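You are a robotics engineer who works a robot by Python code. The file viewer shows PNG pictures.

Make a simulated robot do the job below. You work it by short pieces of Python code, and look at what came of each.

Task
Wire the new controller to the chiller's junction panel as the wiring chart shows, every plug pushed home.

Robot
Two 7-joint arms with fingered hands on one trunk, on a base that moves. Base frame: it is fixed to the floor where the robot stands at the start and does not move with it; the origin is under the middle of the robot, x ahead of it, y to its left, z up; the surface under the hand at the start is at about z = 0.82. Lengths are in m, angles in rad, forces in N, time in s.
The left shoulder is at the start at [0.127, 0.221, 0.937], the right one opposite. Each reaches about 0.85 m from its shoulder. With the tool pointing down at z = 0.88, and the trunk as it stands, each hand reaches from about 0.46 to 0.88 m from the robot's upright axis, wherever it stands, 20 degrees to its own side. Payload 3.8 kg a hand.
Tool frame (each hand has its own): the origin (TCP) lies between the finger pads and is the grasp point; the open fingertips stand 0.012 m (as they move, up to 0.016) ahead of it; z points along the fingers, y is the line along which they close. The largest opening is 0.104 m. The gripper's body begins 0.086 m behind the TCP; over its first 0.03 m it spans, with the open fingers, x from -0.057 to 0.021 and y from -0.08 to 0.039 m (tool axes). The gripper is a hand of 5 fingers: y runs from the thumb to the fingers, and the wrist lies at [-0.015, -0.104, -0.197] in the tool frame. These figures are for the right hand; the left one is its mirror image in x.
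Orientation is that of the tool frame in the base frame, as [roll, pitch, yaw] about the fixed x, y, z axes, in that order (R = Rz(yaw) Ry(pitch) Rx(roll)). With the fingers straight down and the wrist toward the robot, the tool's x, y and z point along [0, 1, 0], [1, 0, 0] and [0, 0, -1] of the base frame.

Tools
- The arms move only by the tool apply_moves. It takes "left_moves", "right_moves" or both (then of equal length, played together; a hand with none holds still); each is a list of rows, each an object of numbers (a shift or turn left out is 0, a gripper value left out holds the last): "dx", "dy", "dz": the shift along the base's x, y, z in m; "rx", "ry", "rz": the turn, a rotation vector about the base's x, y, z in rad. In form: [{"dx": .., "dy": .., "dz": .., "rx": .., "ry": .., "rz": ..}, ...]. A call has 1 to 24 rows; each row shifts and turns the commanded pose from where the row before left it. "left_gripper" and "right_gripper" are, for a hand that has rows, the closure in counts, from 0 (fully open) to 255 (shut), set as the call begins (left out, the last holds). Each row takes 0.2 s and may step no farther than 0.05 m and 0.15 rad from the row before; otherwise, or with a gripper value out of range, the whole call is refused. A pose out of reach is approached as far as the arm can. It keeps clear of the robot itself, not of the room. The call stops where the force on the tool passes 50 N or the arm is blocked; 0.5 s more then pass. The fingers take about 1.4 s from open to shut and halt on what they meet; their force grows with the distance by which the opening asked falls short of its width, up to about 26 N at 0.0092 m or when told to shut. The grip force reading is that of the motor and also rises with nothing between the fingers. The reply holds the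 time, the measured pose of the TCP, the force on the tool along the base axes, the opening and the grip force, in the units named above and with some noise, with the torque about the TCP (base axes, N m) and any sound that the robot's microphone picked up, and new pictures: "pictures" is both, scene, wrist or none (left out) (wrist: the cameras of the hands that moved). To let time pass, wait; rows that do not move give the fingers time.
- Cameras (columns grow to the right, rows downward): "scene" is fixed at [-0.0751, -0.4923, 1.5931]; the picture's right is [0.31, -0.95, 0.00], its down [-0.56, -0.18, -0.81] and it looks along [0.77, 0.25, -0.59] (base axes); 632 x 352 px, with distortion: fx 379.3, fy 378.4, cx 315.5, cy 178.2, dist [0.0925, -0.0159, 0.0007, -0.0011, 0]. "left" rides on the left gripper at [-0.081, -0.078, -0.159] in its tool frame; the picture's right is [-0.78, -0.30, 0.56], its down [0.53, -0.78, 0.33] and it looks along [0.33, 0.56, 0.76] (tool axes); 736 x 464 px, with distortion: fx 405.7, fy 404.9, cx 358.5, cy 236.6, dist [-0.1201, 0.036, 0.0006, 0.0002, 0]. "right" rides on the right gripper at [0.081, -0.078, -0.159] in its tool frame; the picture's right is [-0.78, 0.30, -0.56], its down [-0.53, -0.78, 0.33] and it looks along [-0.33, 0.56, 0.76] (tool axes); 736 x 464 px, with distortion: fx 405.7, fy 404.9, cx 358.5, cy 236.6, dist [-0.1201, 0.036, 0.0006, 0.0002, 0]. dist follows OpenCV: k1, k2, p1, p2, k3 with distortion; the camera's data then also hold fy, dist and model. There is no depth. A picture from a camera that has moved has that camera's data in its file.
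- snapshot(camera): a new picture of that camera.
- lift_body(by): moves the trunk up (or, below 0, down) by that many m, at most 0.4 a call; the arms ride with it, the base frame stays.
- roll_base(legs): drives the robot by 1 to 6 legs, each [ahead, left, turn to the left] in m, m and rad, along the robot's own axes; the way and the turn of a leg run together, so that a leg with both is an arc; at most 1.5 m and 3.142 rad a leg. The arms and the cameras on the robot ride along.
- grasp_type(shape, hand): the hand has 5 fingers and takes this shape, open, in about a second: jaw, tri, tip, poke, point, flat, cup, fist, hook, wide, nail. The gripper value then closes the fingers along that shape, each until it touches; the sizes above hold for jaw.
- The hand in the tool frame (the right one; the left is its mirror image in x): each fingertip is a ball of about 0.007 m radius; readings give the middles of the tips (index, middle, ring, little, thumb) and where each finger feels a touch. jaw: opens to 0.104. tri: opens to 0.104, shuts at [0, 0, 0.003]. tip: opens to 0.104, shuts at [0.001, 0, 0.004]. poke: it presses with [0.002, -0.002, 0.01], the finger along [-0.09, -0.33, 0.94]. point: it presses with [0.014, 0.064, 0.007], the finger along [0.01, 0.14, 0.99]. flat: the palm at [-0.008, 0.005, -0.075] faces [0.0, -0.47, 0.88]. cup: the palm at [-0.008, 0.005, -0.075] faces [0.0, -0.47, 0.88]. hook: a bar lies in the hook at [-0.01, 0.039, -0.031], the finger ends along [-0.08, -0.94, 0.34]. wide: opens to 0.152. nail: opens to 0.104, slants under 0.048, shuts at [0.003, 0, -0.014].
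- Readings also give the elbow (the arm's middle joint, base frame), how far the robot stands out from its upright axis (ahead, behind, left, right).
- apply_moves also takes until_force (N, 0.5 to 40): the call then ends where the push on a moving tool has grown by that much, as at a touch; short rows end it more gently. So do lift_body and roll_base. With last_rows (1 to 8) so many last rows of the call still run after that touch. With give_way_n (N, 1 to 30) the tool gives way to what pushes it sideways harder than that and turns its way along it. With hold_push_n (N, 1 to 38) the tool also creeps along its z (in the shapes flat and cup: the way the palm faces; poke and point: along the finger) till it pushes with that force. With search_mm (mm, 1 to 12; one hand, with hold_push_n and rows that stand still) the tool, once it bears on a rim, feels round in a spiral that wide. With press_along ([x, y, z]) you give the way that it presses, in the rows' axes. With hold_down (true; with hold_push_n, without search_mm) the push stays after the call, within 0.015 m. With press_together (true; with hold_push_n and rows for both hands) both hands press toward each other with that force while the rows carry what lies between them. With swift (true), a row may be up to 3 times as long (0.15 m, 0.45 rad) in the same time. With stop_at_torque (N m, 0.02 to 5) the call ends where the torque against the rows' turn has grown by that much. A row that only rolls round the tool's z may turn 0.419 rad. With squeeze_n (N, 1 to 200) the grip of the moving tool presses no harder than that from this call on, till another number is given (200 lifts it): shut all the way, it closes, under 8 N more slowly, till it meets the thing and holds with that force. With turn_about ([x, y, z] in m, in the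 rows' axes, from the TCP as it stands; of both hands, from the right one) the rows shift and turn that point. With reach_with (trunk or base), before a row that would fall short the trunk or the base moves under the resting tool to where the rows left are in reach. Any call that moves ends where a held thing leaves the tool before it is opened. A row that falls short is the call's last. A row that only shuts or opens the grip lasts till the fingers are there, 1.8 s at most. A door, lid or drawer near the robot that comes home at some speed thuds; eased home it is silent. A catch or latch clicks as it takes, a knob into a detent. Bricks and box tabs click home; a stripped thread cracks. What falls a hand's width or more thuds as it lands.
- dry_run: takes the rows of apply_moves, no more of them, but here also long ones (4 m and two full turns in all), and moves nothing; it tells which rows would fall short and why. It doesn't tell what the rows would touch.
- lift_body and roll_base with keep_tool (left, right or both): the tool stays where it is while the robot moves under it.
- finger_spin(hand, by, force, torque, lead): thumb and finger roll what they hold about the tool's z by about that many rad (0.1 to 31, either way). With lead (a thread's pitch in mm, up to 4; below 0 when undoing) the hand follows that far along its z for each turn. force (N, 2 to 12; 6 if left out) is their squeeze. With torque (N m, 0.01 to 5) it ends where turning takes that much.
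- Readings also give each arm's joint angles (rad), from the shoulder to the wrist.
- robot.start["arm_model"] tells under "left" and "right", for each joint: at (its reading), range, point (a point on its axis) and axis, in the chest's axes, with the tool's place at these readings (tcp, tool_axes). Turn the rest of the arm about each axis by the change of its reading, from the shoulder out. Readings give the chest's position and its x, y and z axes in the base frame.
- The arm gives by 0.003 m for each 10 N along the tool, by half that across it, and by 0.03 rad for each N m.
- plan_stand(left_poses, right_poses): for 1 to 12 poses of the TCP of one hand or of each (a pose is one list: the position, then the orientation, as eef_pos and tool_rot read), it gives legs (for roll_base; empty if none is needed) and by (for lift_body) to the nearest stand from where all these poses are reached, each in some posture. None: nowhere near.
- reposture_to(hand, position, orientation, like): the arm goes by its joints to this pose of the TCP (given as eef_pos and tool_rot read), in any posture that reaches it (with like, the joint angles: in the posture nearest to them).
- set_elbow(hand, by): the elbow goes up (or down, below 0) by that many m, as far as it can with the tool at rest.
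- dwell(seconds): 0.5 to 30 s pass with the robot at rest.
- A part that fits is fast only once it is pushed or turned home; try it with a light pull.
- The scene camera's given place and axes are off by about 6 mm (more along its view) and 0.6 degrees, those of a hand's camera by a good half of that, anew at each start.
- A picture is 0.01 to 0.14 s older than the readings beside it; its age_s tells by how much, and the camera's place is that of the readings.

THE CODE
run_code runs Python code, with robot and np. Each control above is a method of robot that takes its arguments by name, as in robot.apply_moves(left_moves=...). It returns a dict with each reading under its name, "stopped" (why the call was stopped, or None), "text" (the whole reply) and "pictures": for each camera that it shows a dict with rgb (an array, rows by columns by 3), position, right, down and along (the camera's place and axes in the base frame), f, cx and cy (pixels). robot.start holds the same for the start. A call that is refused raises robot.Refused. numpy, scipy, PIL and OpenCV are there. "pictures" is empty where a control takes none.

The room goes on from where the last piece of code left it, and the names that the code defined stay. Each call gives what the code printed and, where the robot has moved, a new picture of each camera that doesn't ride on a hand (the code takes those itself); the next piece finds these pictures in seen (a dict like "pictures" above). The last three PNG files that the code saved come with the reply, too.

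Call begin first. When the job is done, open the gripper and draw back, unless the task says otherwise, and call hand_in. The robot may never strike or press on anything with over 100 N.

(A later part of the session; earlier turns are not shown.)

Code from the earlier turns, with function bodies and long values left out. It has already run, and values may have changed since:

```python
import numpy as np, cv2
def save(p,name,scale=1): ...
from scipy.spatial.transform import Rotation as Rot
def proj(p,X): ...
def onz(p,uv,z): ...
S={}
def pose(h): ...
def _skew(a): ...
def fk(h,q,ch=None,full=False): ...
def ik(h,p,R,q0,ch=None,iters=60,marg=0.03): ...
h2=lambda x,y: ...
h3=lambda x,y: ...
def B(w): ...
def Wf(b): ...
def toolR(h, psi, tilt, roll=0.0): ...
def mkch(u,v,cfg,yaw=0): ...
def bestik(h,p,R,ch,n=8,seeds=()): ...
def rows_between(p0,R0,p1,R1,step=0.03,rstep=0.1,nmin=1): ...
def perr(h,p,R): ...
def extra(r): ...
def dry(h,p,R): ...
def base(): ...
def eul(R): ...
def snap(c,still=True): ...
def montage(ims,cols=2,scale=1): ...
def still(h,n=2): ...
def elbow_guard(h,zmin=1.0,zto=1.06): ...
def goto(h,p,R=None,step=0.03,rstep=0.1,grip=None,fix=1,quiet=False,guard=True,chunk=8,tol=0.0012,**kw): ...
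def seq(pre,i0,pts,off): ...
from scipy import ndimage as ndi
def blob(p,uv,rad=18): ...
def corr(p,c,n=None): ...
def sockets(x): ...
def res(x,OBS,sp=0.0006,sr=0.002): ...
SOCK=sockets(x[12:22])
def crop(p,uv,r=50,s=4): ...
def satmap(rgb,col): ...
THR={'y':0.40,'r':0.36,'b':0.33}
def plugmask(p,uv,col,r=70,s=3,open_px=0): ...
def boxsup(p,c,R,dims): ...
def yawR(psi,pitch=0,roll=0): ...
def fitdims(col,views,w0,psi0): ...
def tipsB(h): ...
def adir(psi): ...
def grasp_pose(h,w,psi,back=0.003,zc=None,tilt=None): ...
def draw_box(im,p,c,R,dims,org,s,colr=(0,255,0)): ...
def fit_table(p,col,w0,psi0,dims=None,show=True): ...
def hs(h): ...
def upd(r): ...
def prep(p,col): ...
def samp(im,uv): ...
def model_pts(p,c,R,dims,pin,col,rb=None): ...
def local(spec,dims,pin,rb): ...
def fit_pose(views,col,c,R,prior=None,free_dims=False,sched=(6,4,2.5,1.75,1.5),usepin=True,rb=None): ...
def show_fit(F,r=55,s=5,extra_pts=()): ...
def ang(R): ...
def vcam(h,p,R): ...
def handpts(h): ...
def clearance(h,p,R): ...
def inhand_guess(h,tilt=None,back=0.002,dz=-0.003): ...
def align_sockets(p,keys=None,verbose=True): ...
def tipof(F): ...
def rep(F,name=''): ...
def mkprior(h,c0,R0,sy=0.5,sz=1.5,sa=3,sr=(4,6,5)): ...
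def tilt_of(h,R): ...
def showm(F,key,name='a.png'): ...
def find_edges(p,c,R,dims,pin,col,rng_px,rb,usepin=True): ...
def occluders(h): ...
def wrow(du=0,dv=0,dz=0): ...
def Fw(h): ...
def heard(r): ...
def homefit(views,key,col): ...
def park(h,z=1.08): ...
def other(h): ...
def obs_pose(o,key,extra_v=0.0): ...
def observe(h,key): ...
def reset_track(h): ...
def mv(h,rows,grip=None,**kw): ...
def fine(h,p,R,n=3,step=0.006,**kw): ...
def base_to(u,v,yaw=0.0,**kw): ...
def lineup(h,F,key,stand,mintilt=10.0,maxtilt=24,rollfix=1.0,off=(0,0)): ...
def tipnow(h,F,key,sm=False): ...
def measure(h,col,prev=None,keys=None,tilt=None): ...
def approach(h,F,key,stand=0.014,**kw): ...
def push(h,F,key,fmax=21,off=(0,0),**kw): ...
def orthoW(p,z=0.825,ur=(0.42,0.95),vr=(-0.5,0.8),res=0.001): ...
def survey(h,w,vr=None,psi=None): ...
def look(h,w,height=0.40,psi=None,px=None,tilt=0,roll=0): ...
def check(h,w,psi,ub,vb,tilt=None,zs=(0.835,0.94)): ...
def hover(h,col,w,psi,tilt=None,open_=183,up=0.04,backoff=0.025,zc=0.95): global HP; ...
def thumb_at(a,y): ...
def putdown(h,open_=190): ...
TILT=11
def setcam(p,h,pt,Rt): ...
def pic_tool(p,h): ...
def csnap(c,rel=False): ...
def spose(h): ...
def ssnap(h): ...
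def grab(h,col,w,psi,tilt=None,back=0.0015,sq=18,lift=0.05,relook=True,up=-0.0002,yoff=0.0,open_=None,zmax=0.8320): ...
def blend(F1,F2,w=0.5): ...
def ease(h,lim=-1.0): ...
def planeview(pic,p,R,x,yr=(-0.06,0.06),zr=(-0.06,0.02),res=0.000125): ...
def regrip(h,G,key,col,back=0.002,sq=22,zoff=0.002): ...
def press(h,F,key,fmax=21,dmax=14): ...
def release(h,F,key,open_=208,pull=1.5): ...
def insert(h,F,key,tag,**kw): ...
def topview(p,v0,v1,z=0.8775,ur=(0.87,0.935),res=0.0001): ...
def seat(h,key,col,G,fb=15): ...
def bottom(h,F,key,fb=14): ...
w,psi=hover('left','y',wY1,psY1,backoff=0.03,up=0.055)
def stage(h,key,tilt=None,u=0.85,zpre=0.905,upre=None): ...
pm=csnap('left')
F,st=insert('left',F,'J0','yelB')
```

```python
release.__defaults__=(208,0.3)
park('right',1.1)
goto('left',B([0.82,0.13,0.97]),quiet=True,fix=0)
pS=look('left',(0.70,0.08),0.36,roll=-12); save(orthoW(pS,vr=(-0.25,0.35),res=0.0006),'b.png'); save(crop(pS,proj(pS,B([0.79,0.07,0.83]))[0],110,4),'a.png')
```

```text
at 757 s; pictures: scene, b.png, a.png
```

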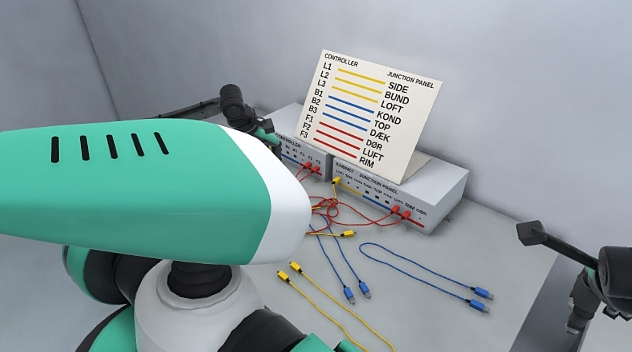

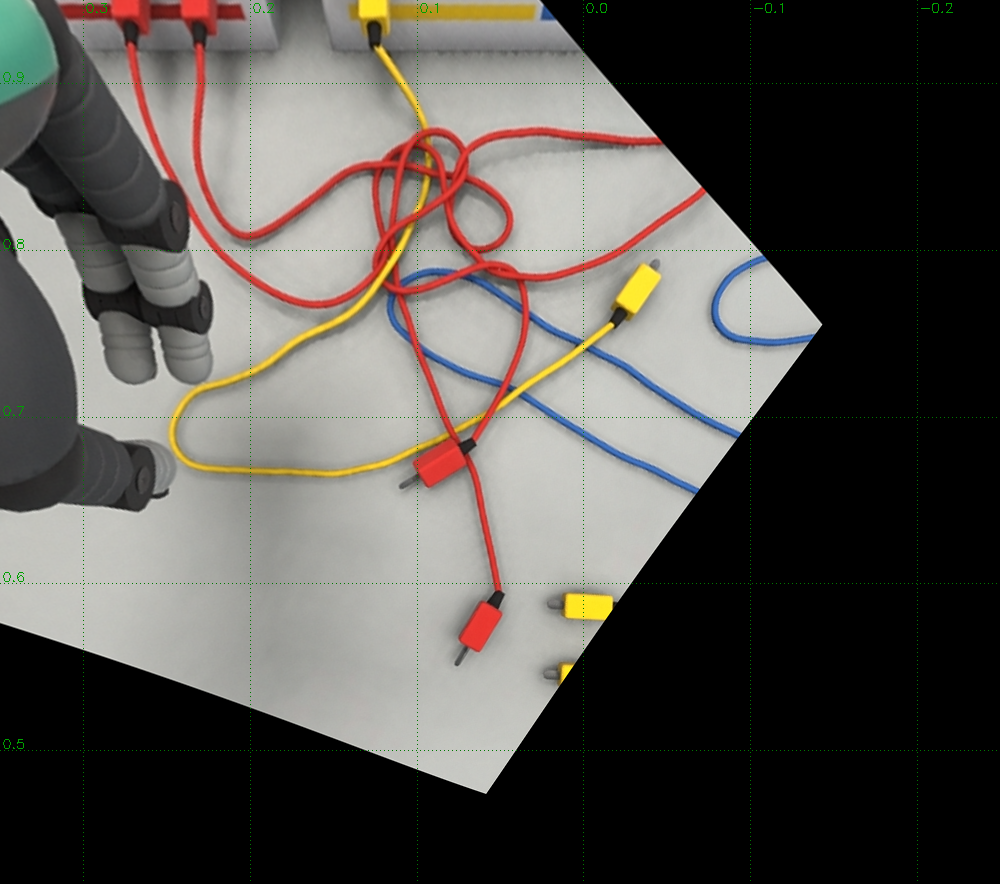

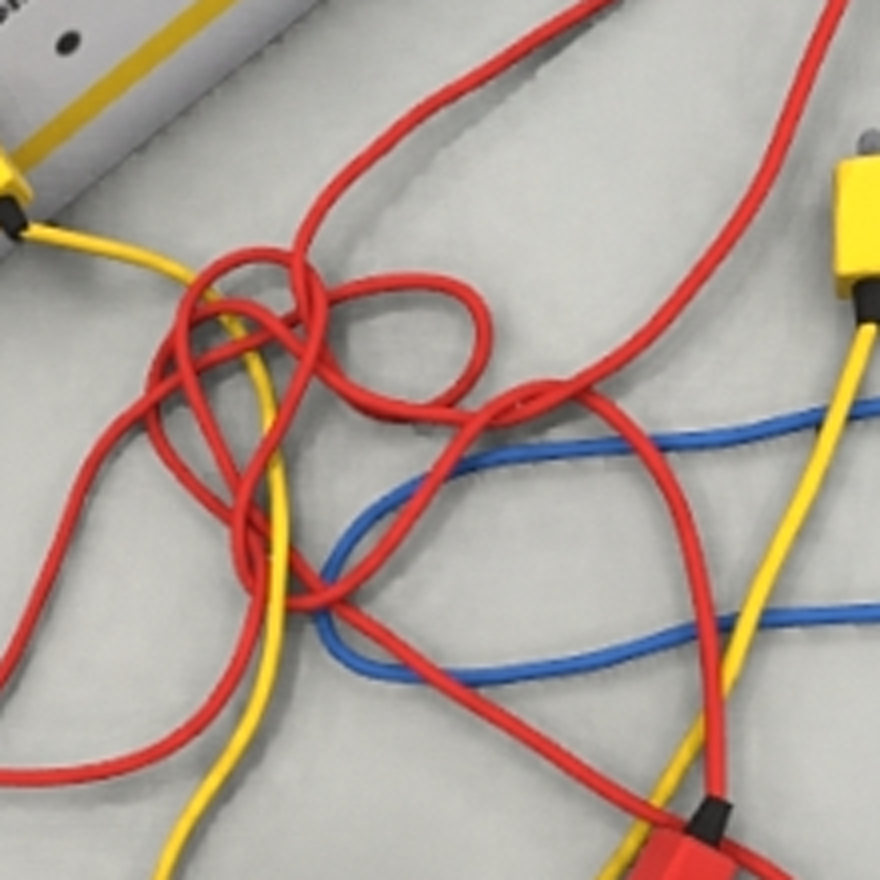

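```python
park('left'); base_to(0.19,0.16)
wP1=np.array([0.672,0.085,0.8277]); psP1=122
def plugmask(p,uv,col,r=70,s=3,open_px=None):
    c=crop(p,uv,r,s); m=(satmap(c,col)>THR[col]).astype(np.uint8)
    if open_px is None:
        d=np.linalg.norm(onz(p,uv,0.828)[0]-p['position']); open_px=int(round(0.0075*p['f']/d))
    m0=m
    if open_px:
        k=cv2.getStructuringElement(cv2.MORPH_ELLIPSE,(open_px*s|1,open_px*s|1)); m=cv2.morphologyEx(m,cv2.MORPH_OPEN,k)
    lab,n=ndi.label(m)
    if n==0: return None
    d,idx=ndi.distance_transform_edt(lab==0,return_indices=True); l=lab[idx[0][r*s,r*s],idx[1][r*s,r*s]]
    m=(lab==l).astype(np.uint8)
    if open_px: kk=int(open_px*s*0.35)|1; m=cv2.dilate(m,cv2.getStructuringElement(cv2.MORPH_ELLIPSE,(kk,kk)))&m0
    cs,_=cv2.findContours(m,cv2.RETR_EXTERNAL,cv2.CHAIN_APPROX_NONE)
    pts=max(cs,key=len)[:,0,:].astype(float)
    return (pts+0.5)/s-0.5+np.array([int(round(uv[0]))-r,int(round(uv[1]))-r])
wP1,psP1,_=fit_table(pS,'r',wP1,psP1)
w,psi=hover('right','r',wP1,psP1,backoff=0.03)
```

```text
base [ 0.185  0.159 -0.01 ] None []
plug r [0.672  0.0838 0.8277] psi 121.5 rms 3.33
right at [0.6887 0.0566 0.871 ] err mm [ 0.5 -0.7  1.6] rot [-0.001 -0.001  0.004] F [0.1, 0.6, -0.4] q [ 1.83  0.98 -1.89  1.97  1.35 -0.68  0.6 ] elb [ 0.42 -0.29  1.14] []
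plug r [0.6722 0.0843 0.8277] psi 120.8 rms 3.22
at 765 s; pictures: scene, a.png
```

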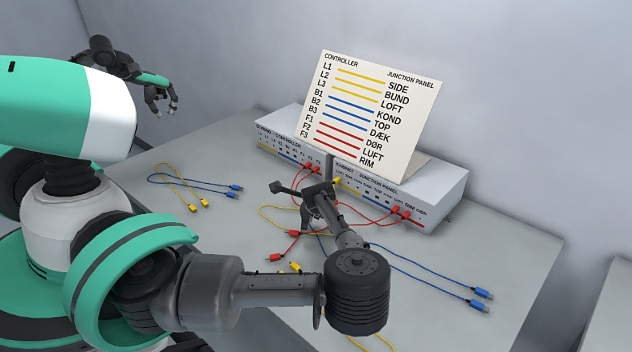

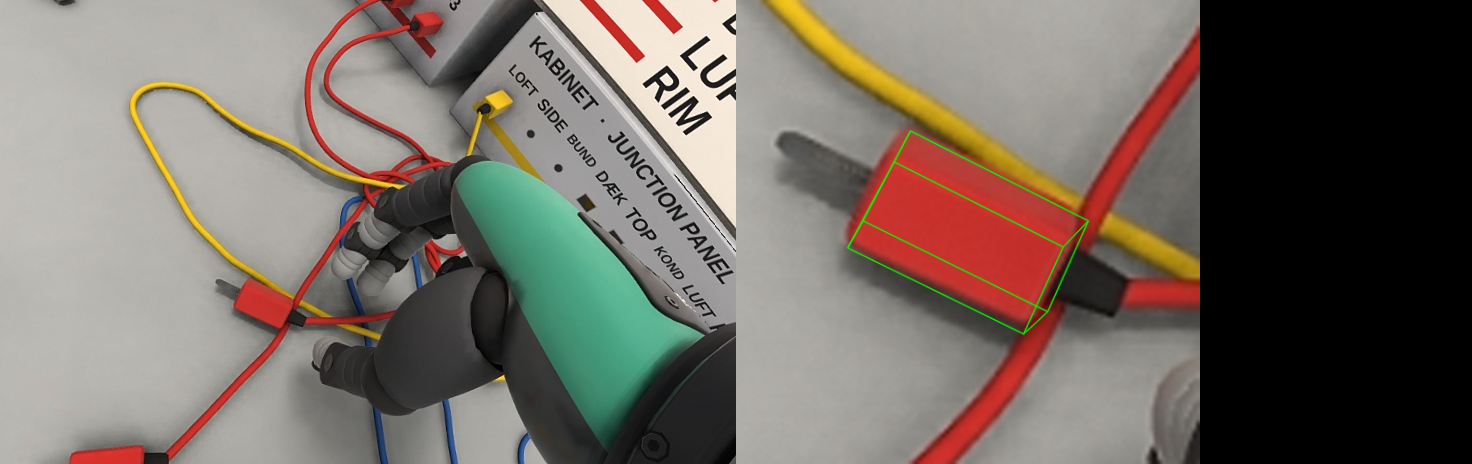

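```python
best=None
for ro in (-45,-30,-15,15,30):
    c0=B([w[0],w[1],0.830]); R0=yawR(np.radians(psi),0,np.radians(ro))
    G=fit_pose([HP,pS],'r',c0,R0,mkprior(None,c0,R0,3,3,3,(15,8,8)),sched=(6,4,2.5,2,1.5)); rep(G,str(ro))
    if best is None or G['inl']>best['inl']: best=G
save(montage(show_fit(best,45,5)),'a.png')
```

```text
-45 c [0.6723 0.0862 0.8266] rpy [-37.1  -1.  121.9] tip [0.6576 0.1099 0.8271] n 146 134 med 0.46 sd [0.14 0.09 0.56 1.26 0.91 0.45]
-30 c [0.6723 0.0862 0.8267] rpy [-36.9  -1.  121.9] tip [0.6576 0.1098 0.8272] n 146 133 med 0.40 sd [0.14 0.08 0.56 1.24 0.9  0.44]
-15 c [0.6706 0.0851 0.8304] rpy [-10.7  -1.3 120.6] tip [0.6565 0.109  0.831 ] n 107 74 med 0.77 sd [0.25 0.08 1.02 1.56 1.23 0.41]
15 c [0.6717 0.0861 0.8301] rpy [ 18.9   7.2 120.5] tip [0.6577 0.1099 0.8266] n 113 103 med 0.29 sd [0.16 0.12 0.6  2.48 1.23 0.84]
30 c [0.6722 0.0862 0.8275] rpy [ 43.7  -0.4 122.1] tip [0.6574 0.1097 0.8277] n 152 140 med 0.35 sd [0.13 0.08 0.47 0.98 0.54 0.81]
at 765 s; pictures: a.png
```

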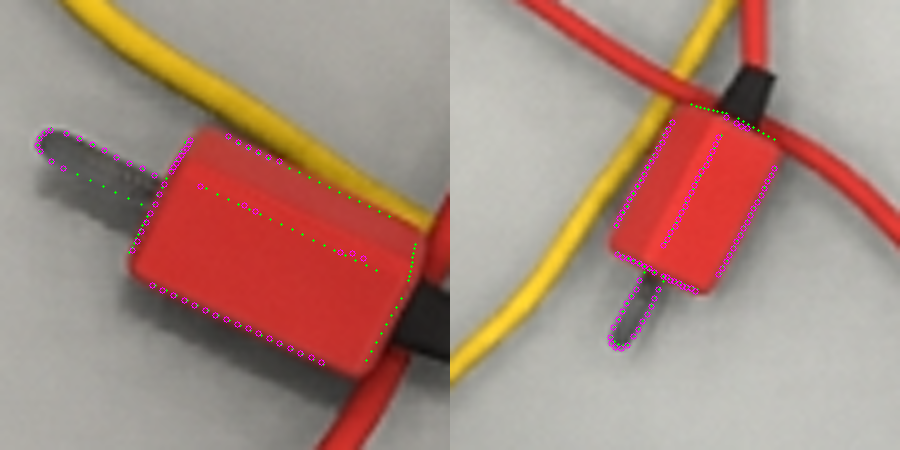

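```python
w=np.array([0.6722,0.0862,0.8277]); psi=122
ok=grab('right','r',w,psi,open_=188,sq=20,lift=0.02,zmax=0.836,relook=False,back=0.0); save(csnap('right'),'b.png',2)
```

```text
touchdown True tips z [0.8324 0.8289 0.8323] [None, [-0.013, 0.0188, 0.0121], None, None, None]
 
gap 0.0083 Fg 20.8 tips [0.0078 0.0107 0.004 ] [ 0.0002 -0.0132  0.0034] touch [[0.0079, 0.007, 0.0043], [-0.01, 0.0079, 0.0041], None, None, [-0.0004, -0.0079, 0.0025]] F [ 0.3 -0.7  0.2] tcp [0.6742 0.0849 0.8532]
at 773 s; pictures: scene, a.png, b.png
```

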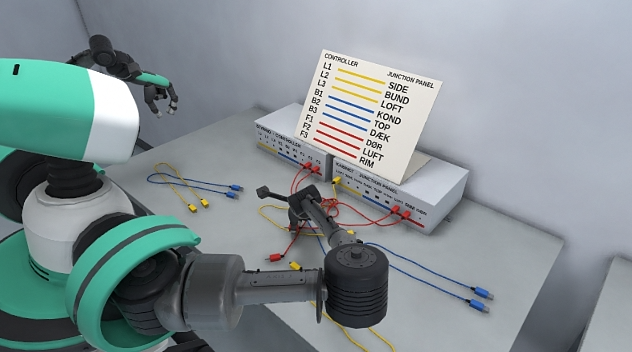

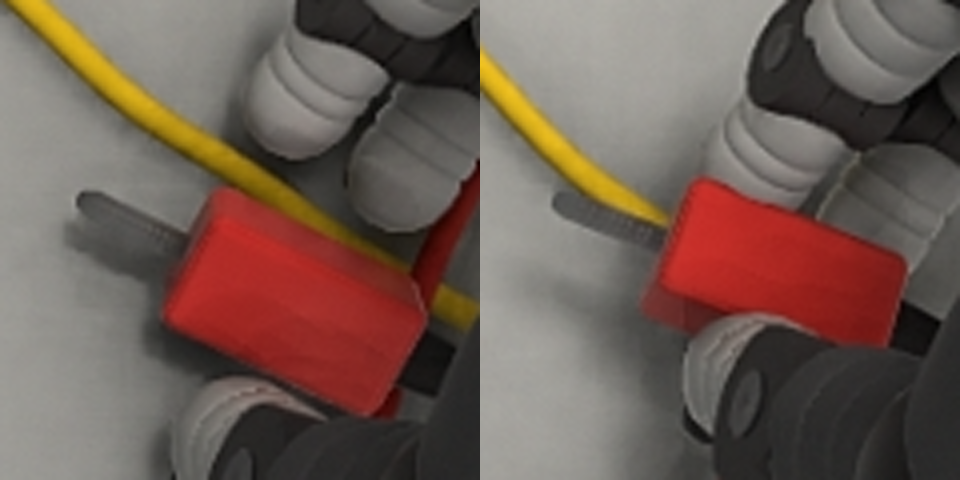

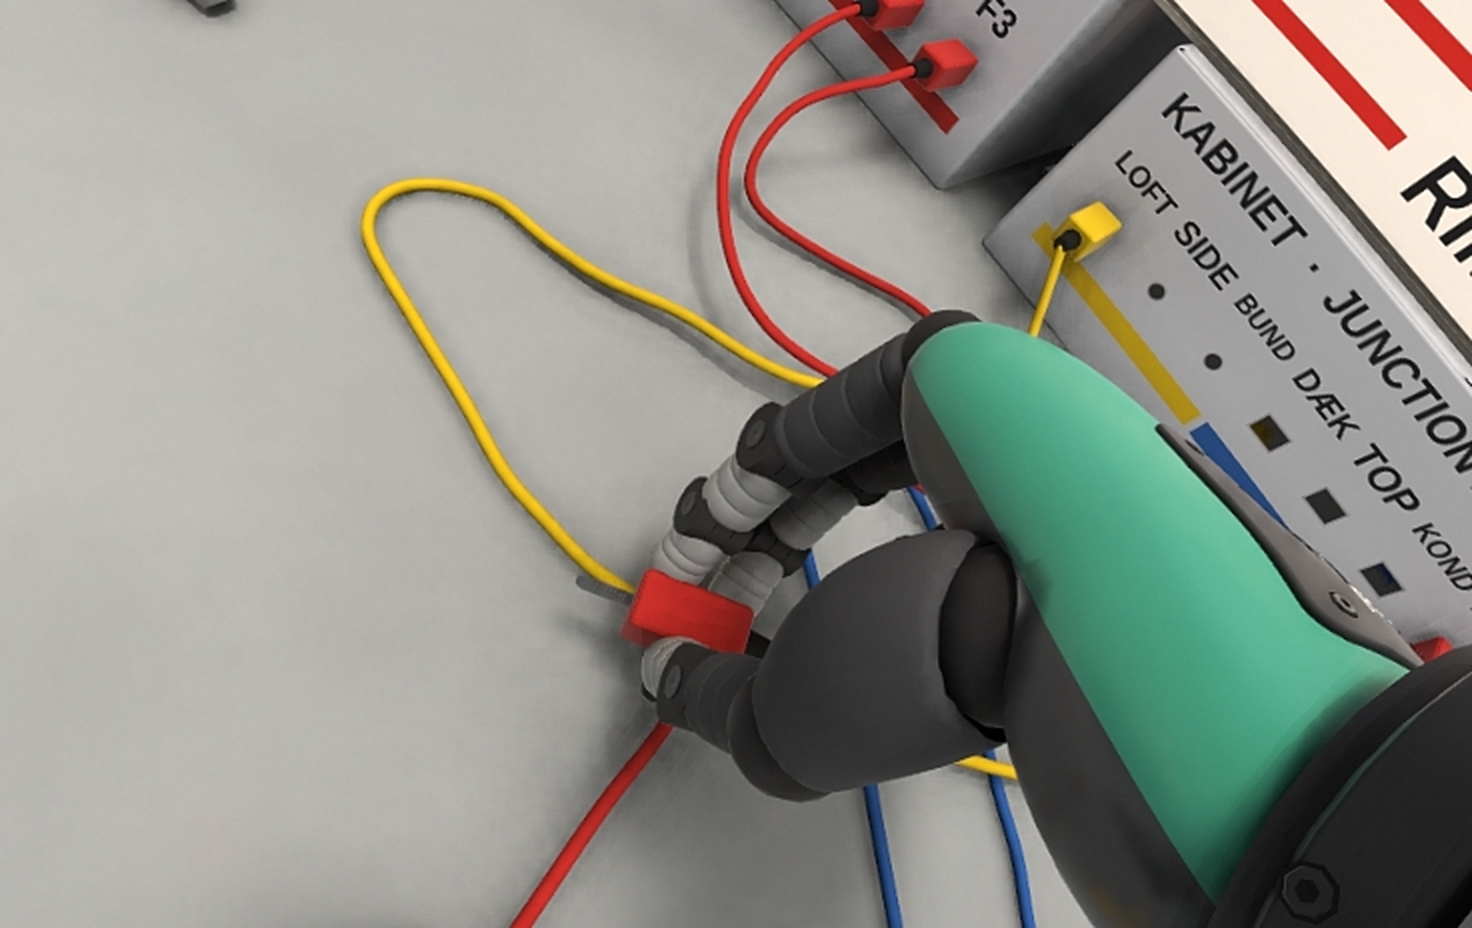

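```python
def carry(h,w,psi,lim=3.0,seg=0.05,tilt=None):
    p1=B(w); R1=toolR(h,psi,TILT if tilt is None else tilt); p0,R0=pose(h)
    rv=Rot.from_matrix(R1@R0.T).as_rotvec(); n=max(1,int(np.ceil(np.linalg.norm(p1-p0)/seg)),int(np.ceil(np.linalg.norm(rv)/0.4))); out=[]
    for i in range(n):
        elbow_guard(h); k=4
        row=dict(zip(('dx','dy','dz','rx','ry','rz'),np.r_[(p1-p0),rv]/n/k))
        r=mv(h,[row]*k+[{}]*3); f=Fw(h); out.append(round(float(np.linalg.norm(f)),1))
        if r['stopped'] or np.linalg.norm(f)>lim or heard(r): print('halt',r['stopped'],heard(r),f.round(1),Wf(pose(h)[0]),out); return False
    print('carried to',Wf(pose(h)[0]),'pull',out,'gap',S[h+'_finger_gap'],'err',np.round(np.linalg.norm(perr(h,p1,R1)[0])*1e3,1)); return True
ok=carry('right',(0.68,0.05,0.90),95) and carry('right',(0.74,-0.06,0.905),40)
pS=look('left',(0.74,0.10),0.40,roll=-12,px=(500,200)) if 0 else None
save(csnap('right'),'a.png',1.5)
```

```text
carried to [0.6786 0.051  0.9011] pull [0.5, 0.2] gap 0.0083 err 2.0
carried to [ 0.7409 -0.0593  0.9043] pull [0.2, 0.8, 0.3] gap 0.0082 err 1.3
at 781 s; pictures: scene, a.png
```

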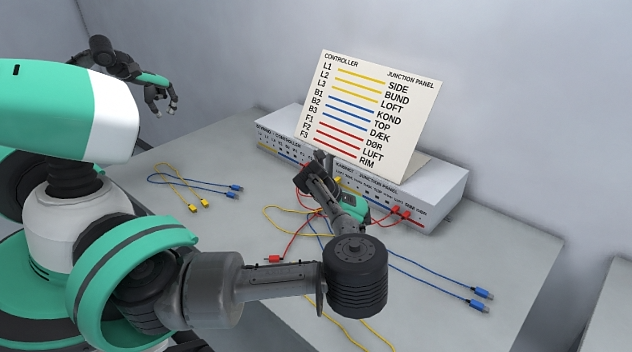

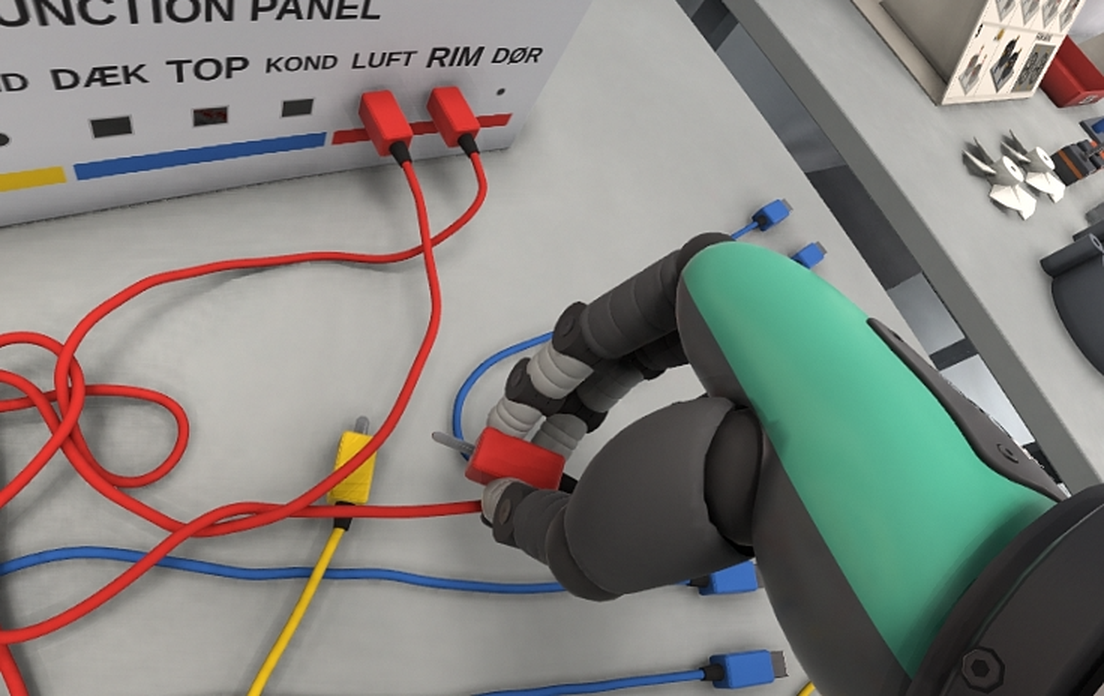

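```python
base_to(0.21,0.12)
ok=carry('right',(0.835,-0.1677,0.895),0)
if ok:
    stage('right','J8',zpre=0.895); F=measure('right','r'); showm(F,'J8'); save(montage(F['views']),'b.png')
```

```text
base [ 0.215  0.123 -0.013] None []
carried to [ 0.833  -0.1669  0.8959] pull [0.8, 1.1] gap 0.0082 err 2.3
left at [0.8815 0.0782 0.9925] err mm [ 0.9  2.5 -0.9] rot [-0.005  0.001 -0.002] F [0.7, 0.6, 0.5] q [ 1.44  0.48 -1.23  1.15  2.43 -0.64 -1.27] elb [0.54 0.45 1.06] []
gap 0.0082 Fg 20.5 tips [0.0078 0.0107 0.004 ] [ 0.0002 -0.0132  0.0034] touch [[0.0078, 0.0066, 0.0038], [-0.0102, 0.0069, 0.0041], None, None, [-0.0003, -0.0078, 0.0032]] F [ 0.1 -0.7 -0.1] tcp [ 0.8516 -0.1673  0.8781]
  q [ 1.76  0.58 -1.78  1.26  1.05 -1.67  2.32] elbow [ 0.5233 -0.239   1.1243]
align ['J2', 'J3', 'J4', 'J5', 'J8'] before [0.52 0.42] shift [-0.33  0.56 -0.08] [ 0.3  0.1 -0.5] rms 0.26
 c [ 0.8519 -0.167   0.8742] rpy [2.7 8.3 0.4] tip [ 0.8795 -0.1668  0.8702] n 109 92 med 0.65 sd [0.1  0.12 0.23 1.45 0.69 0.5 ]
  in tool [ 0.  -0.7  3.3] tilt 10.8 nres 6
at 795 s; pictures: scene, a.png, b.png
```

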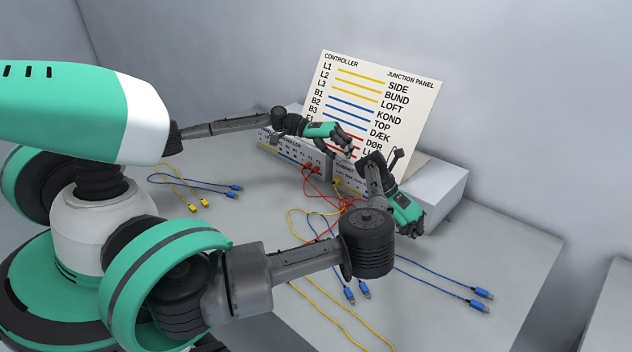

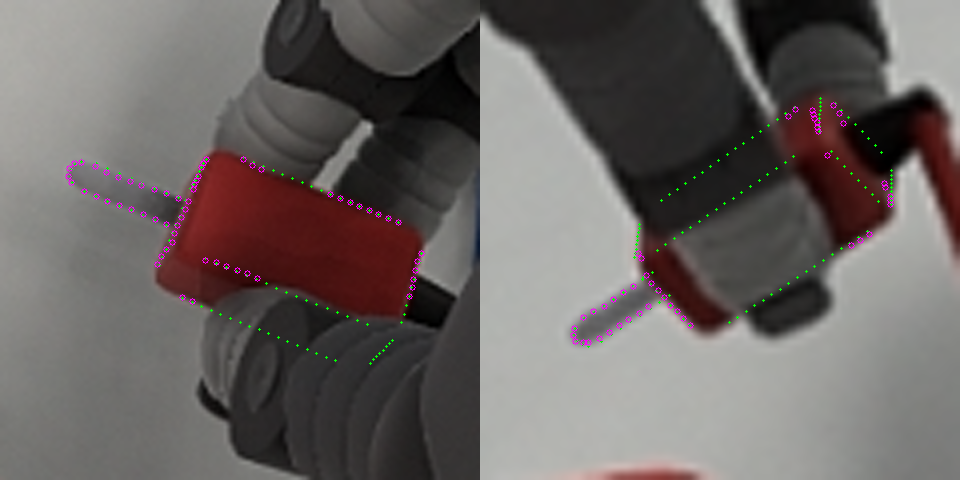

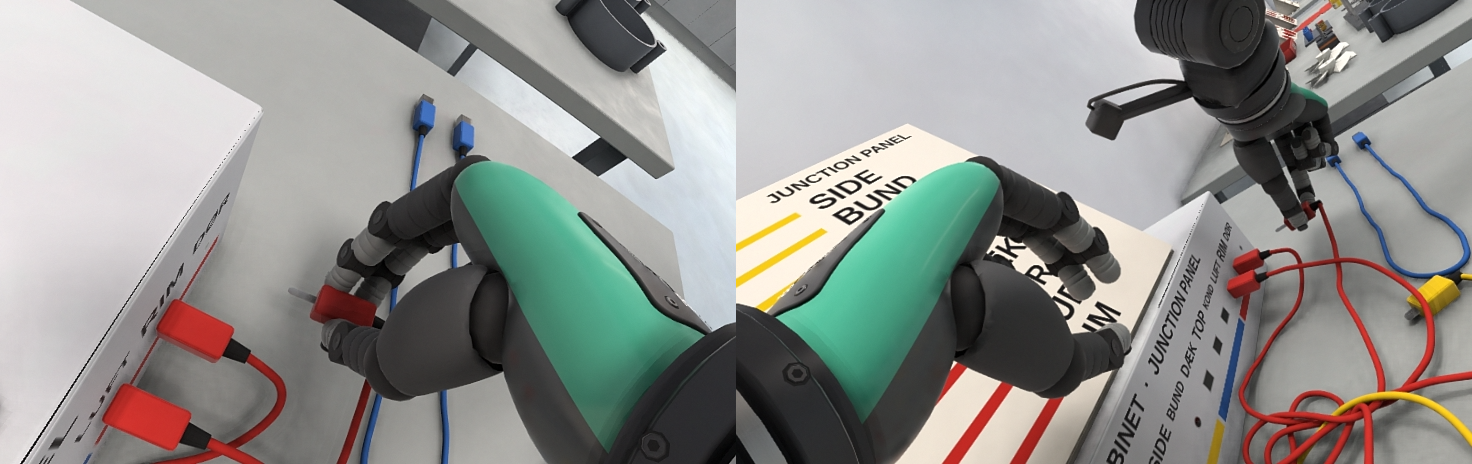

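```python
F,st=insert('right',F,'J8','redC')
```

```text
align ['J2', 'J3', 'J4', 'J5', 'J8'] before [0.33 0.63] shift [-0.19  0.42 -0.25] [0.2 0.2 0.1] rms 0.21
 c [ 0.8748 -0.1675  0.8724] rpy [-0.4  1.  -0.3] tip [ 0.9026 -0.1676  0.8719] n 114 90 med 0.63 sd [0.1  0.15 0.25 1.55 0.7  0.45]
  in tool [ 0.1 -1.   2.4] tilt 19.1 nres 11
  tip-socket mm [-18.6   0.1   1.3]
  tip change in tool [-0.1 -0.1 -0.4]
  cmd 1 [-0.2 -0.4  1.8] [-0.3  0.7 -0.4]  
  cmd 3 [ 2.8 -0.7  0.4] [-0.9  1.  -0.7]  
  cmd 5 [ 3.8 -0.5 -0.3] [-2.5  0.8 -0.4]  
  cmd 7 [ 5.5 -1.4 -0.6] [-4.3  0.7 -0.7]  
  cmd 9 [ 6.8 -0.1  0.4] [-3.2  0.9 -0.7]  
  cmd 11 [ 7.4 -0.3  0.2] [-6.2  0.8 -0. ]  
  cmd 13 [ 9.3 -0.1  0.8] [-9.3  1.2  0.4]  
  cmd 15 [ 9.6 -0.7  0.4] [-11.    1.2  -0.2]  
  cmd 17 [11.3 -0.7 -0.3] [-13.1   0.   -0.2]  
  cmd 19 [13.8 -0.5  1.1] [-12.7   2.   -0.9] snap 
  cmd 20 [14.  -0.6  1.1] [-15.7   1.8  -0.5]  
home
  bottom [15.1 -2.1  0.3] [-21.3   1.3  -0.6] 3
  pull [2.4 0.2 0.6] [13.5  0.2  0.8] 
gap 0.0176 Fg 0.0 tips [0.0084 0.0161 0.0039] [ 0.     -0.0179  0.0029] touch [None, None, None, None, [-0.0004, -0.0301, -0.0055]] F [-0.2 -0.5 -0.2] tcp [ 0.9061 -0.1682  0.8736]
 
J8 c [ 0.9073 -0.1673  0.8702] rpy [-4.   0.4 -1.6] tip [ 0.9351 -0.1681  0.87  ] n 144 129 med 0.60 sd [0.08 0.11 0.16 0.83 0.86 0.62]
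  offset from home mm [-0.12  0.35 -0.45]
at 825 s; pictures: scene, a.png, b.png
```

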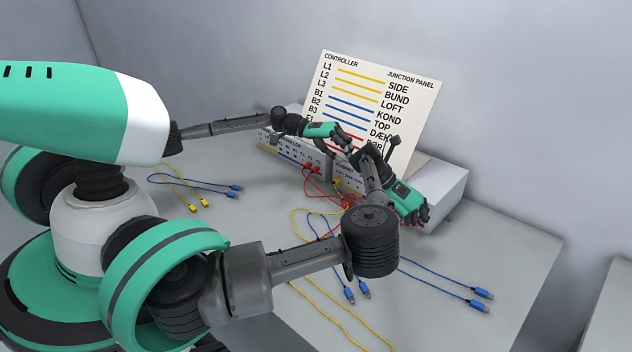

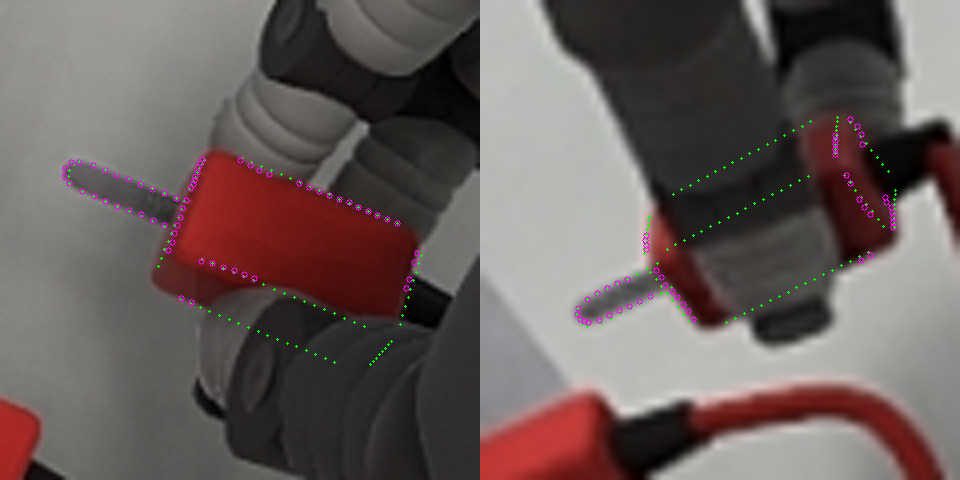

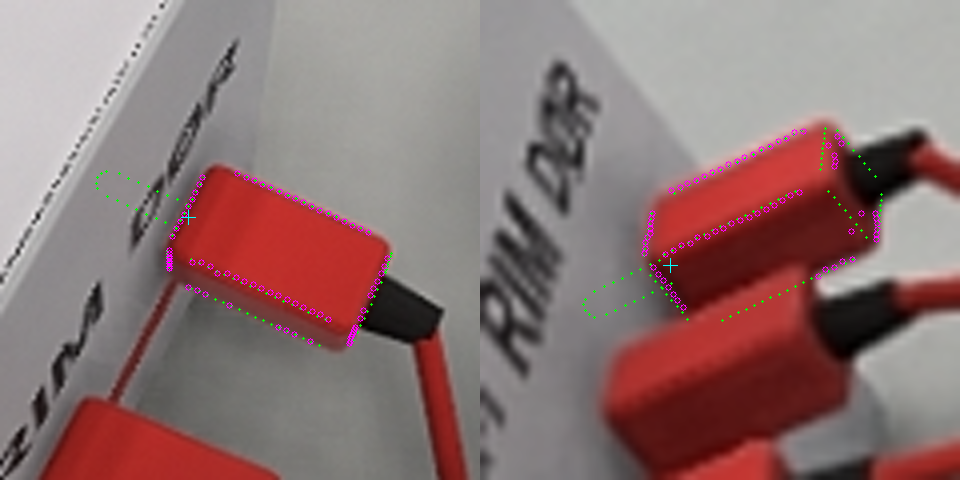

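```python
park('left'); park('right',1.1)
base_to(0.17,0.0)
pS=look('left',(0.72,0.06),0.38,roll=-12); save(orthoW(pS,vr=(-0.25,0.35),res=0.0006),'b.png'); save(crop(pS,proj(pS,B([0.79,0.04,0.83]))[0],110,4),'a.png')
```

```text
left at [0.6366 0.5043 1.0774] err mm [-1.4 -1.1  2.6] rot [ 0.003 -0.002  0.   ] F [-0.1, 1.1, 0.2] q [ 2.48  1.73 -1.78  2.16  1.49 -1.49  0.45] elb [0.27 0.63 1.11] []
right at [ 0.7978 -0.1698  0.9677] err mm [2.2 0.7 2.3] rot [0.002 0.005 0.002] F [-0.2, 0.0, 0.5] q [ 1.92  0.79 -1.77  1.7   1.01 -1.83  2.5 ] elb [ 0.49 -0.29  1.17] []
base [ 0.166 -0.001 -0.016] None []
at 839 s; pictures: scene, b.png, a.png
```

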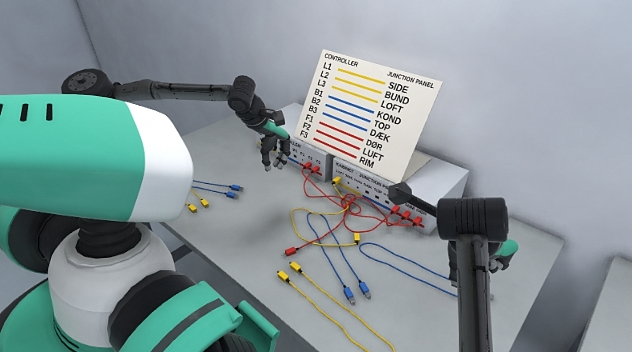

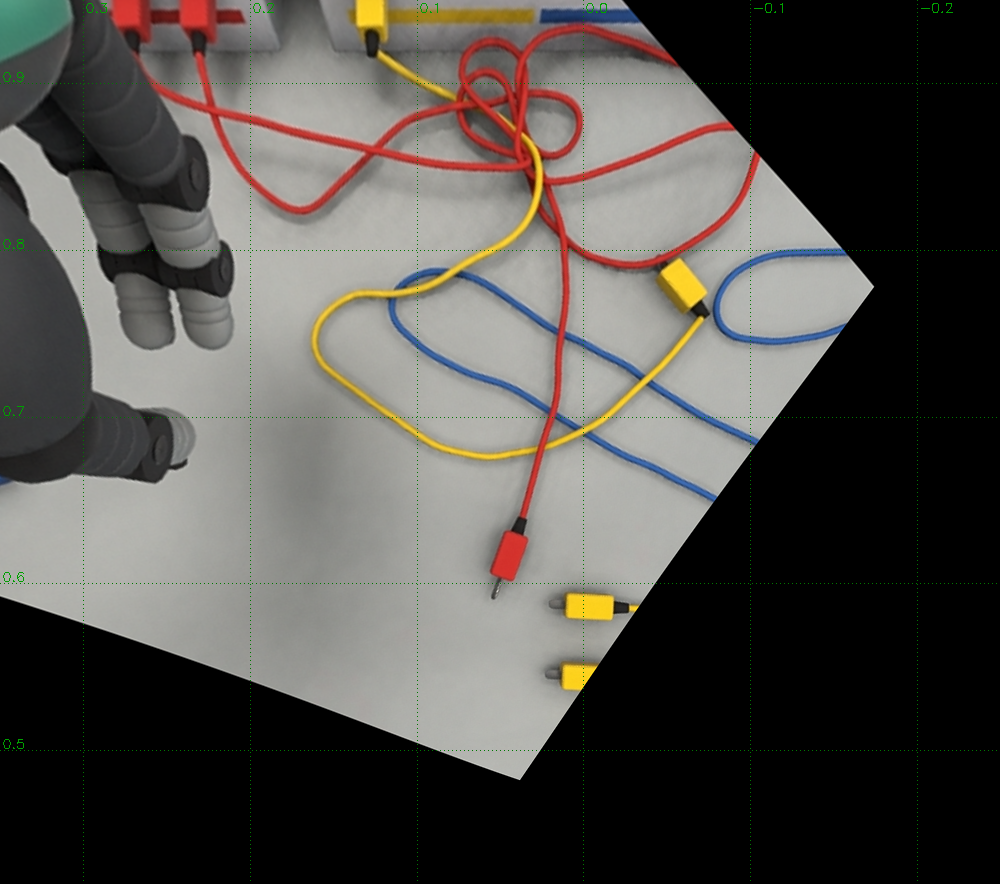

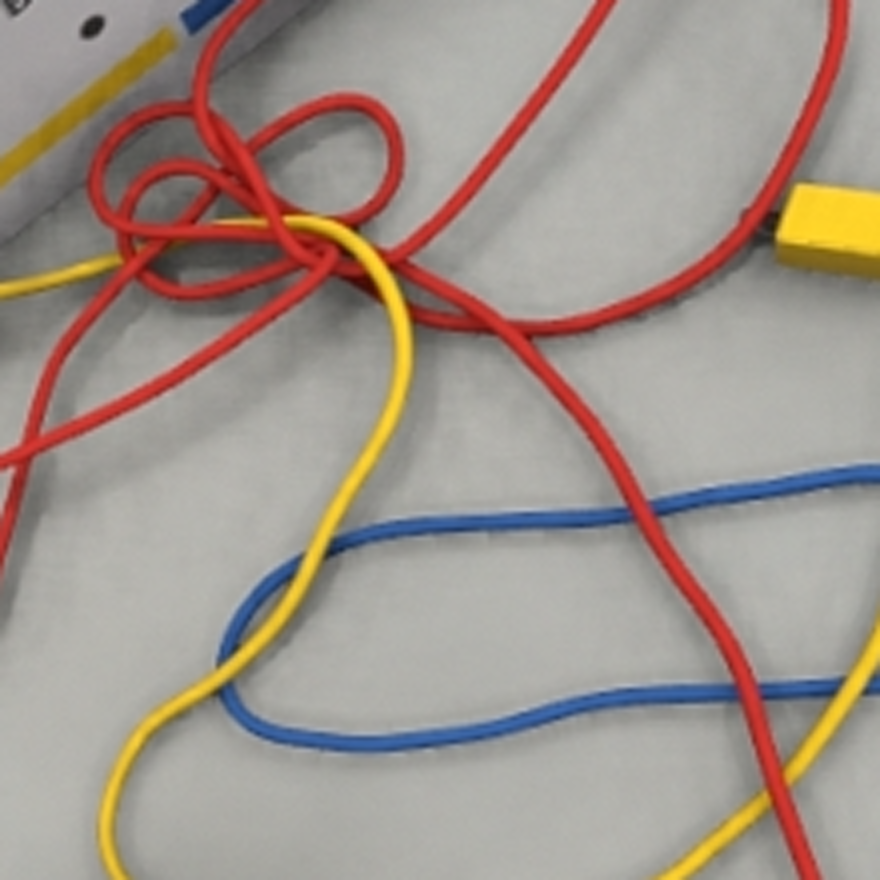

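```python
wP2,psP2,_=fit_table(pS,'r',(0.617,0.045),162)
goto('left',B([0.66,0.20,1.0]),toolR('left',-110,TILT),quiet=True,fix=0,step=0.04,rstep=0.13)
base_to(0.13,-0.18)
w,psi=hover('left','r',wP2,psP2-360,backoff=0.03)
```

```text
plug r [0.617  0.0451 0.8277] psi 160.1 rms 0.39
base [ 0.133 -0.183 -0.016] None []
left at [0.6489 0.0312 0.9525] err mm [-1.2  2.8 -2.5] rot [ 0.009 -0.004  0.004] F [0.0, -0.3, 0.5] q [ 1.84  0.79 -1.71  1.19  2.33 -1.66 -1.43] elb [0.42 0.22 1.15] []
left at [0.6482 0.0341 0.8708] err mm [-0.5 -0.2  1.8] rot [-0.007  0.005 -0.005] F [-0.6, -0.5, -0.3] q [ 1.72  0.78 -1.75  1.18  2.28 -1.54 -1.51] elb [0.42 0.21 1.12] []
plug r [0.6183 0.0445 0.8277] psi -200.4 rms 0.64
at 847 s; pictures: scene, a.png
```

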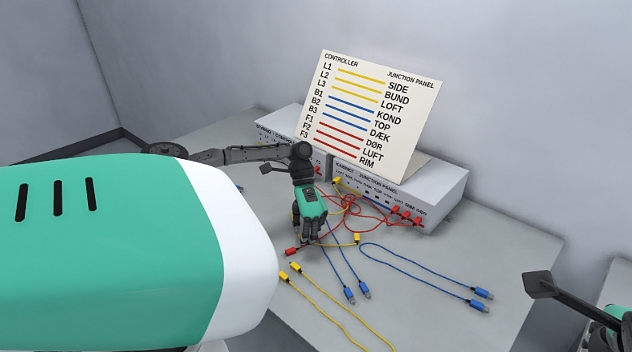

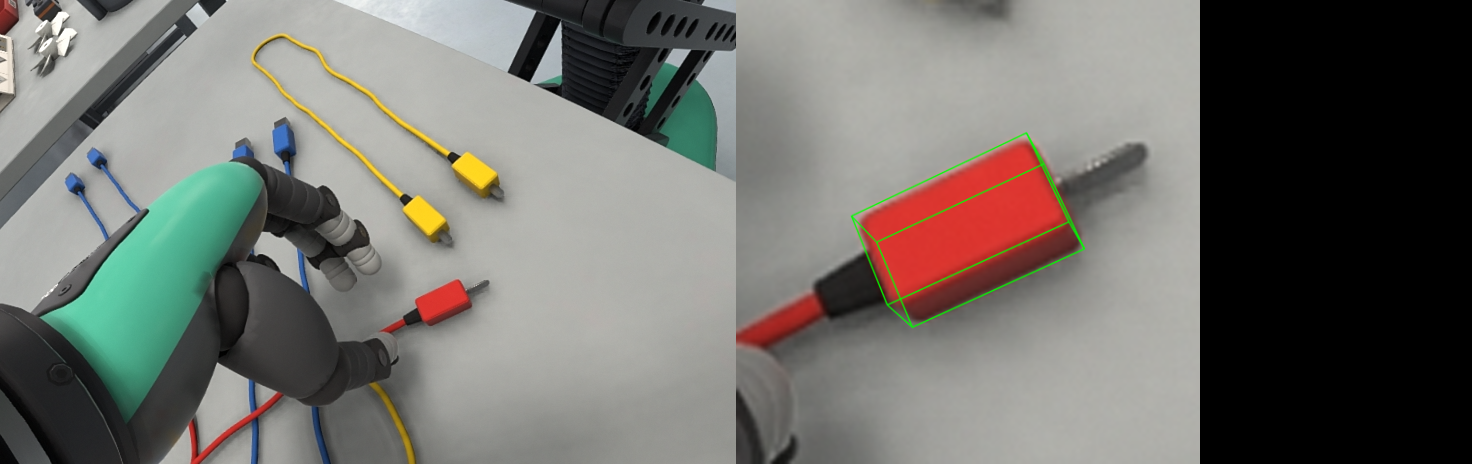

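```python
wP2,psP2=w.copy(),psi+360
goto('left',pose('left')[0]+[0,0,0.09],quiet=True,fix=0); goto('left',B([0.62,0.15,1.02]),toolR('left',-110,TILT),quiet=True,fix=0,step=0.04,rstep=0.13)
park('left'); base_to(0.13,0.26)
w,psi=hover('right','r',wP2,psP2,backoff=0.03)
ok=grab('right','r',w,psi,open_=188,sq=20,tilt=12,back=0.002,up=0.0005)
```

```text
base [ 0.133  0.263 -0.018] None []
right at [0.6495 0.0363 0.9479] err mm [-0.6 -3.2  2.1] rot [ 0.001  0.007 -0.004] F [0.1, -0.4, -0.6] q [ 1.84  1.03 -1.67  1.51  2.22 -1.23 -0.81] elb [ 0.35 -0.2   1.14] []
right at [0.649  0.0341 0.873 ] err mm [-0.1 -0.9 -0.4] rot [ 0.004 -0.004  0.004] F [-0.9, -0.1, -0.5] q [ 1.67  1.01 -1.68  1.47  2.18 -1.11 -0.9 ] elb [ 0.36 -0.19  1.12] []
plug r [0.6176 0.0451 0.8277] psi 160.0 rms 0.46
relook [ 0.2 -0.9 -0. ] psi 159.6 72 55
touchdown True tips z [0.8312 0.8285 0.8306] [None, [-0.0124, 0.0178, 0.0102], None, None, None]
 
gap 0.0095 Fg 19.5 tips [0.009  0.0114 0.0037] [-0.0001 -0.0117  0.0031] touch [[0.0087, 0.0064, 0.004], [-0.009, 0.0074, 0.0032], None, None, [0.0005, -0.0069, 0.0036]] F [ 0.7  0.1 -0.2] tcp [0.6199 0.0433 0.8842]
at 871 s; pictures: scene, a.png
```

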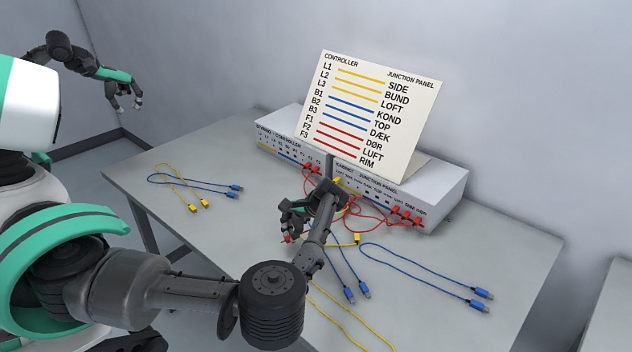

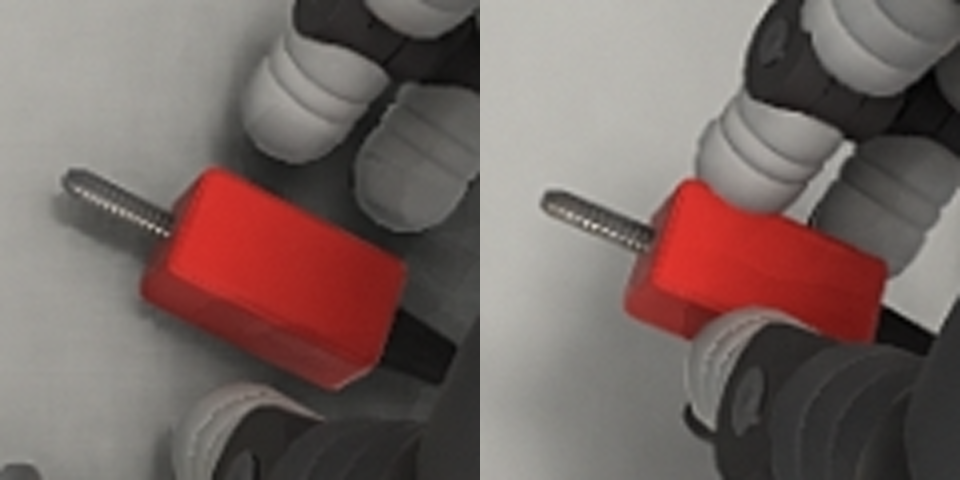

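```python
ok=carry('right',(0.65,0.07,0.905),115)
base_to(0.21,0.36); hs('right')
ok=ok and carry('right',(0.76,0.20,0.905),55)
base_to(0.21,0.53,keep_tool='right'); hs('right')
ok=ok and carry('right',(0.82,0.27,0.90),10,seg=0.03)
save(csnap('right'),'a.png',1.5)
```

```text
carried to [0.6517 0.0705 0.9063] pull [0.5, 0.2] gap 0.0096 err 2.2
base [ 0.211  0.362 -0.019] None []
gap 0.0092 Fg 19.9 tips [0.0076 0.0117 0.0039] [-0.0001 -0.0117  0.0031] touch [[0.0084, 0.0063, 0.0037], [-0.0091, 0.0079, 0.0037], None, None, [0.0, -0.0077, 0.0035]] F [-0.1  0.1 -0.5] tcp [0.7287 0.1661 0.9063]
carried to [0.7609 0.2004 0.9049] pull [0.8, 0.3, 0.5] gap 0.0099 err 0.9
base [ 0.208  0.531 -0.016] None []
gap 0.0099 Fg 20.1 tips [0.0077 0.0118 0.0046] [ 0.0003 -0.0129  0.0041] touch [[0.0077, 0.007, 0.0042], [-0.0096, 0.0069, 0.0032], None, None, [0.0005, -0.0078, 0.0023]] F [ 0.8 -0.3  0.3] tcp [0.7608 0.2029 0.9041]
carried to [0.8214 0.2696 0.9024] pull [0.4, 0.6, 0.7] gap 0.0098 err 2.8
at 889 s; pictures: scene, a.png
```

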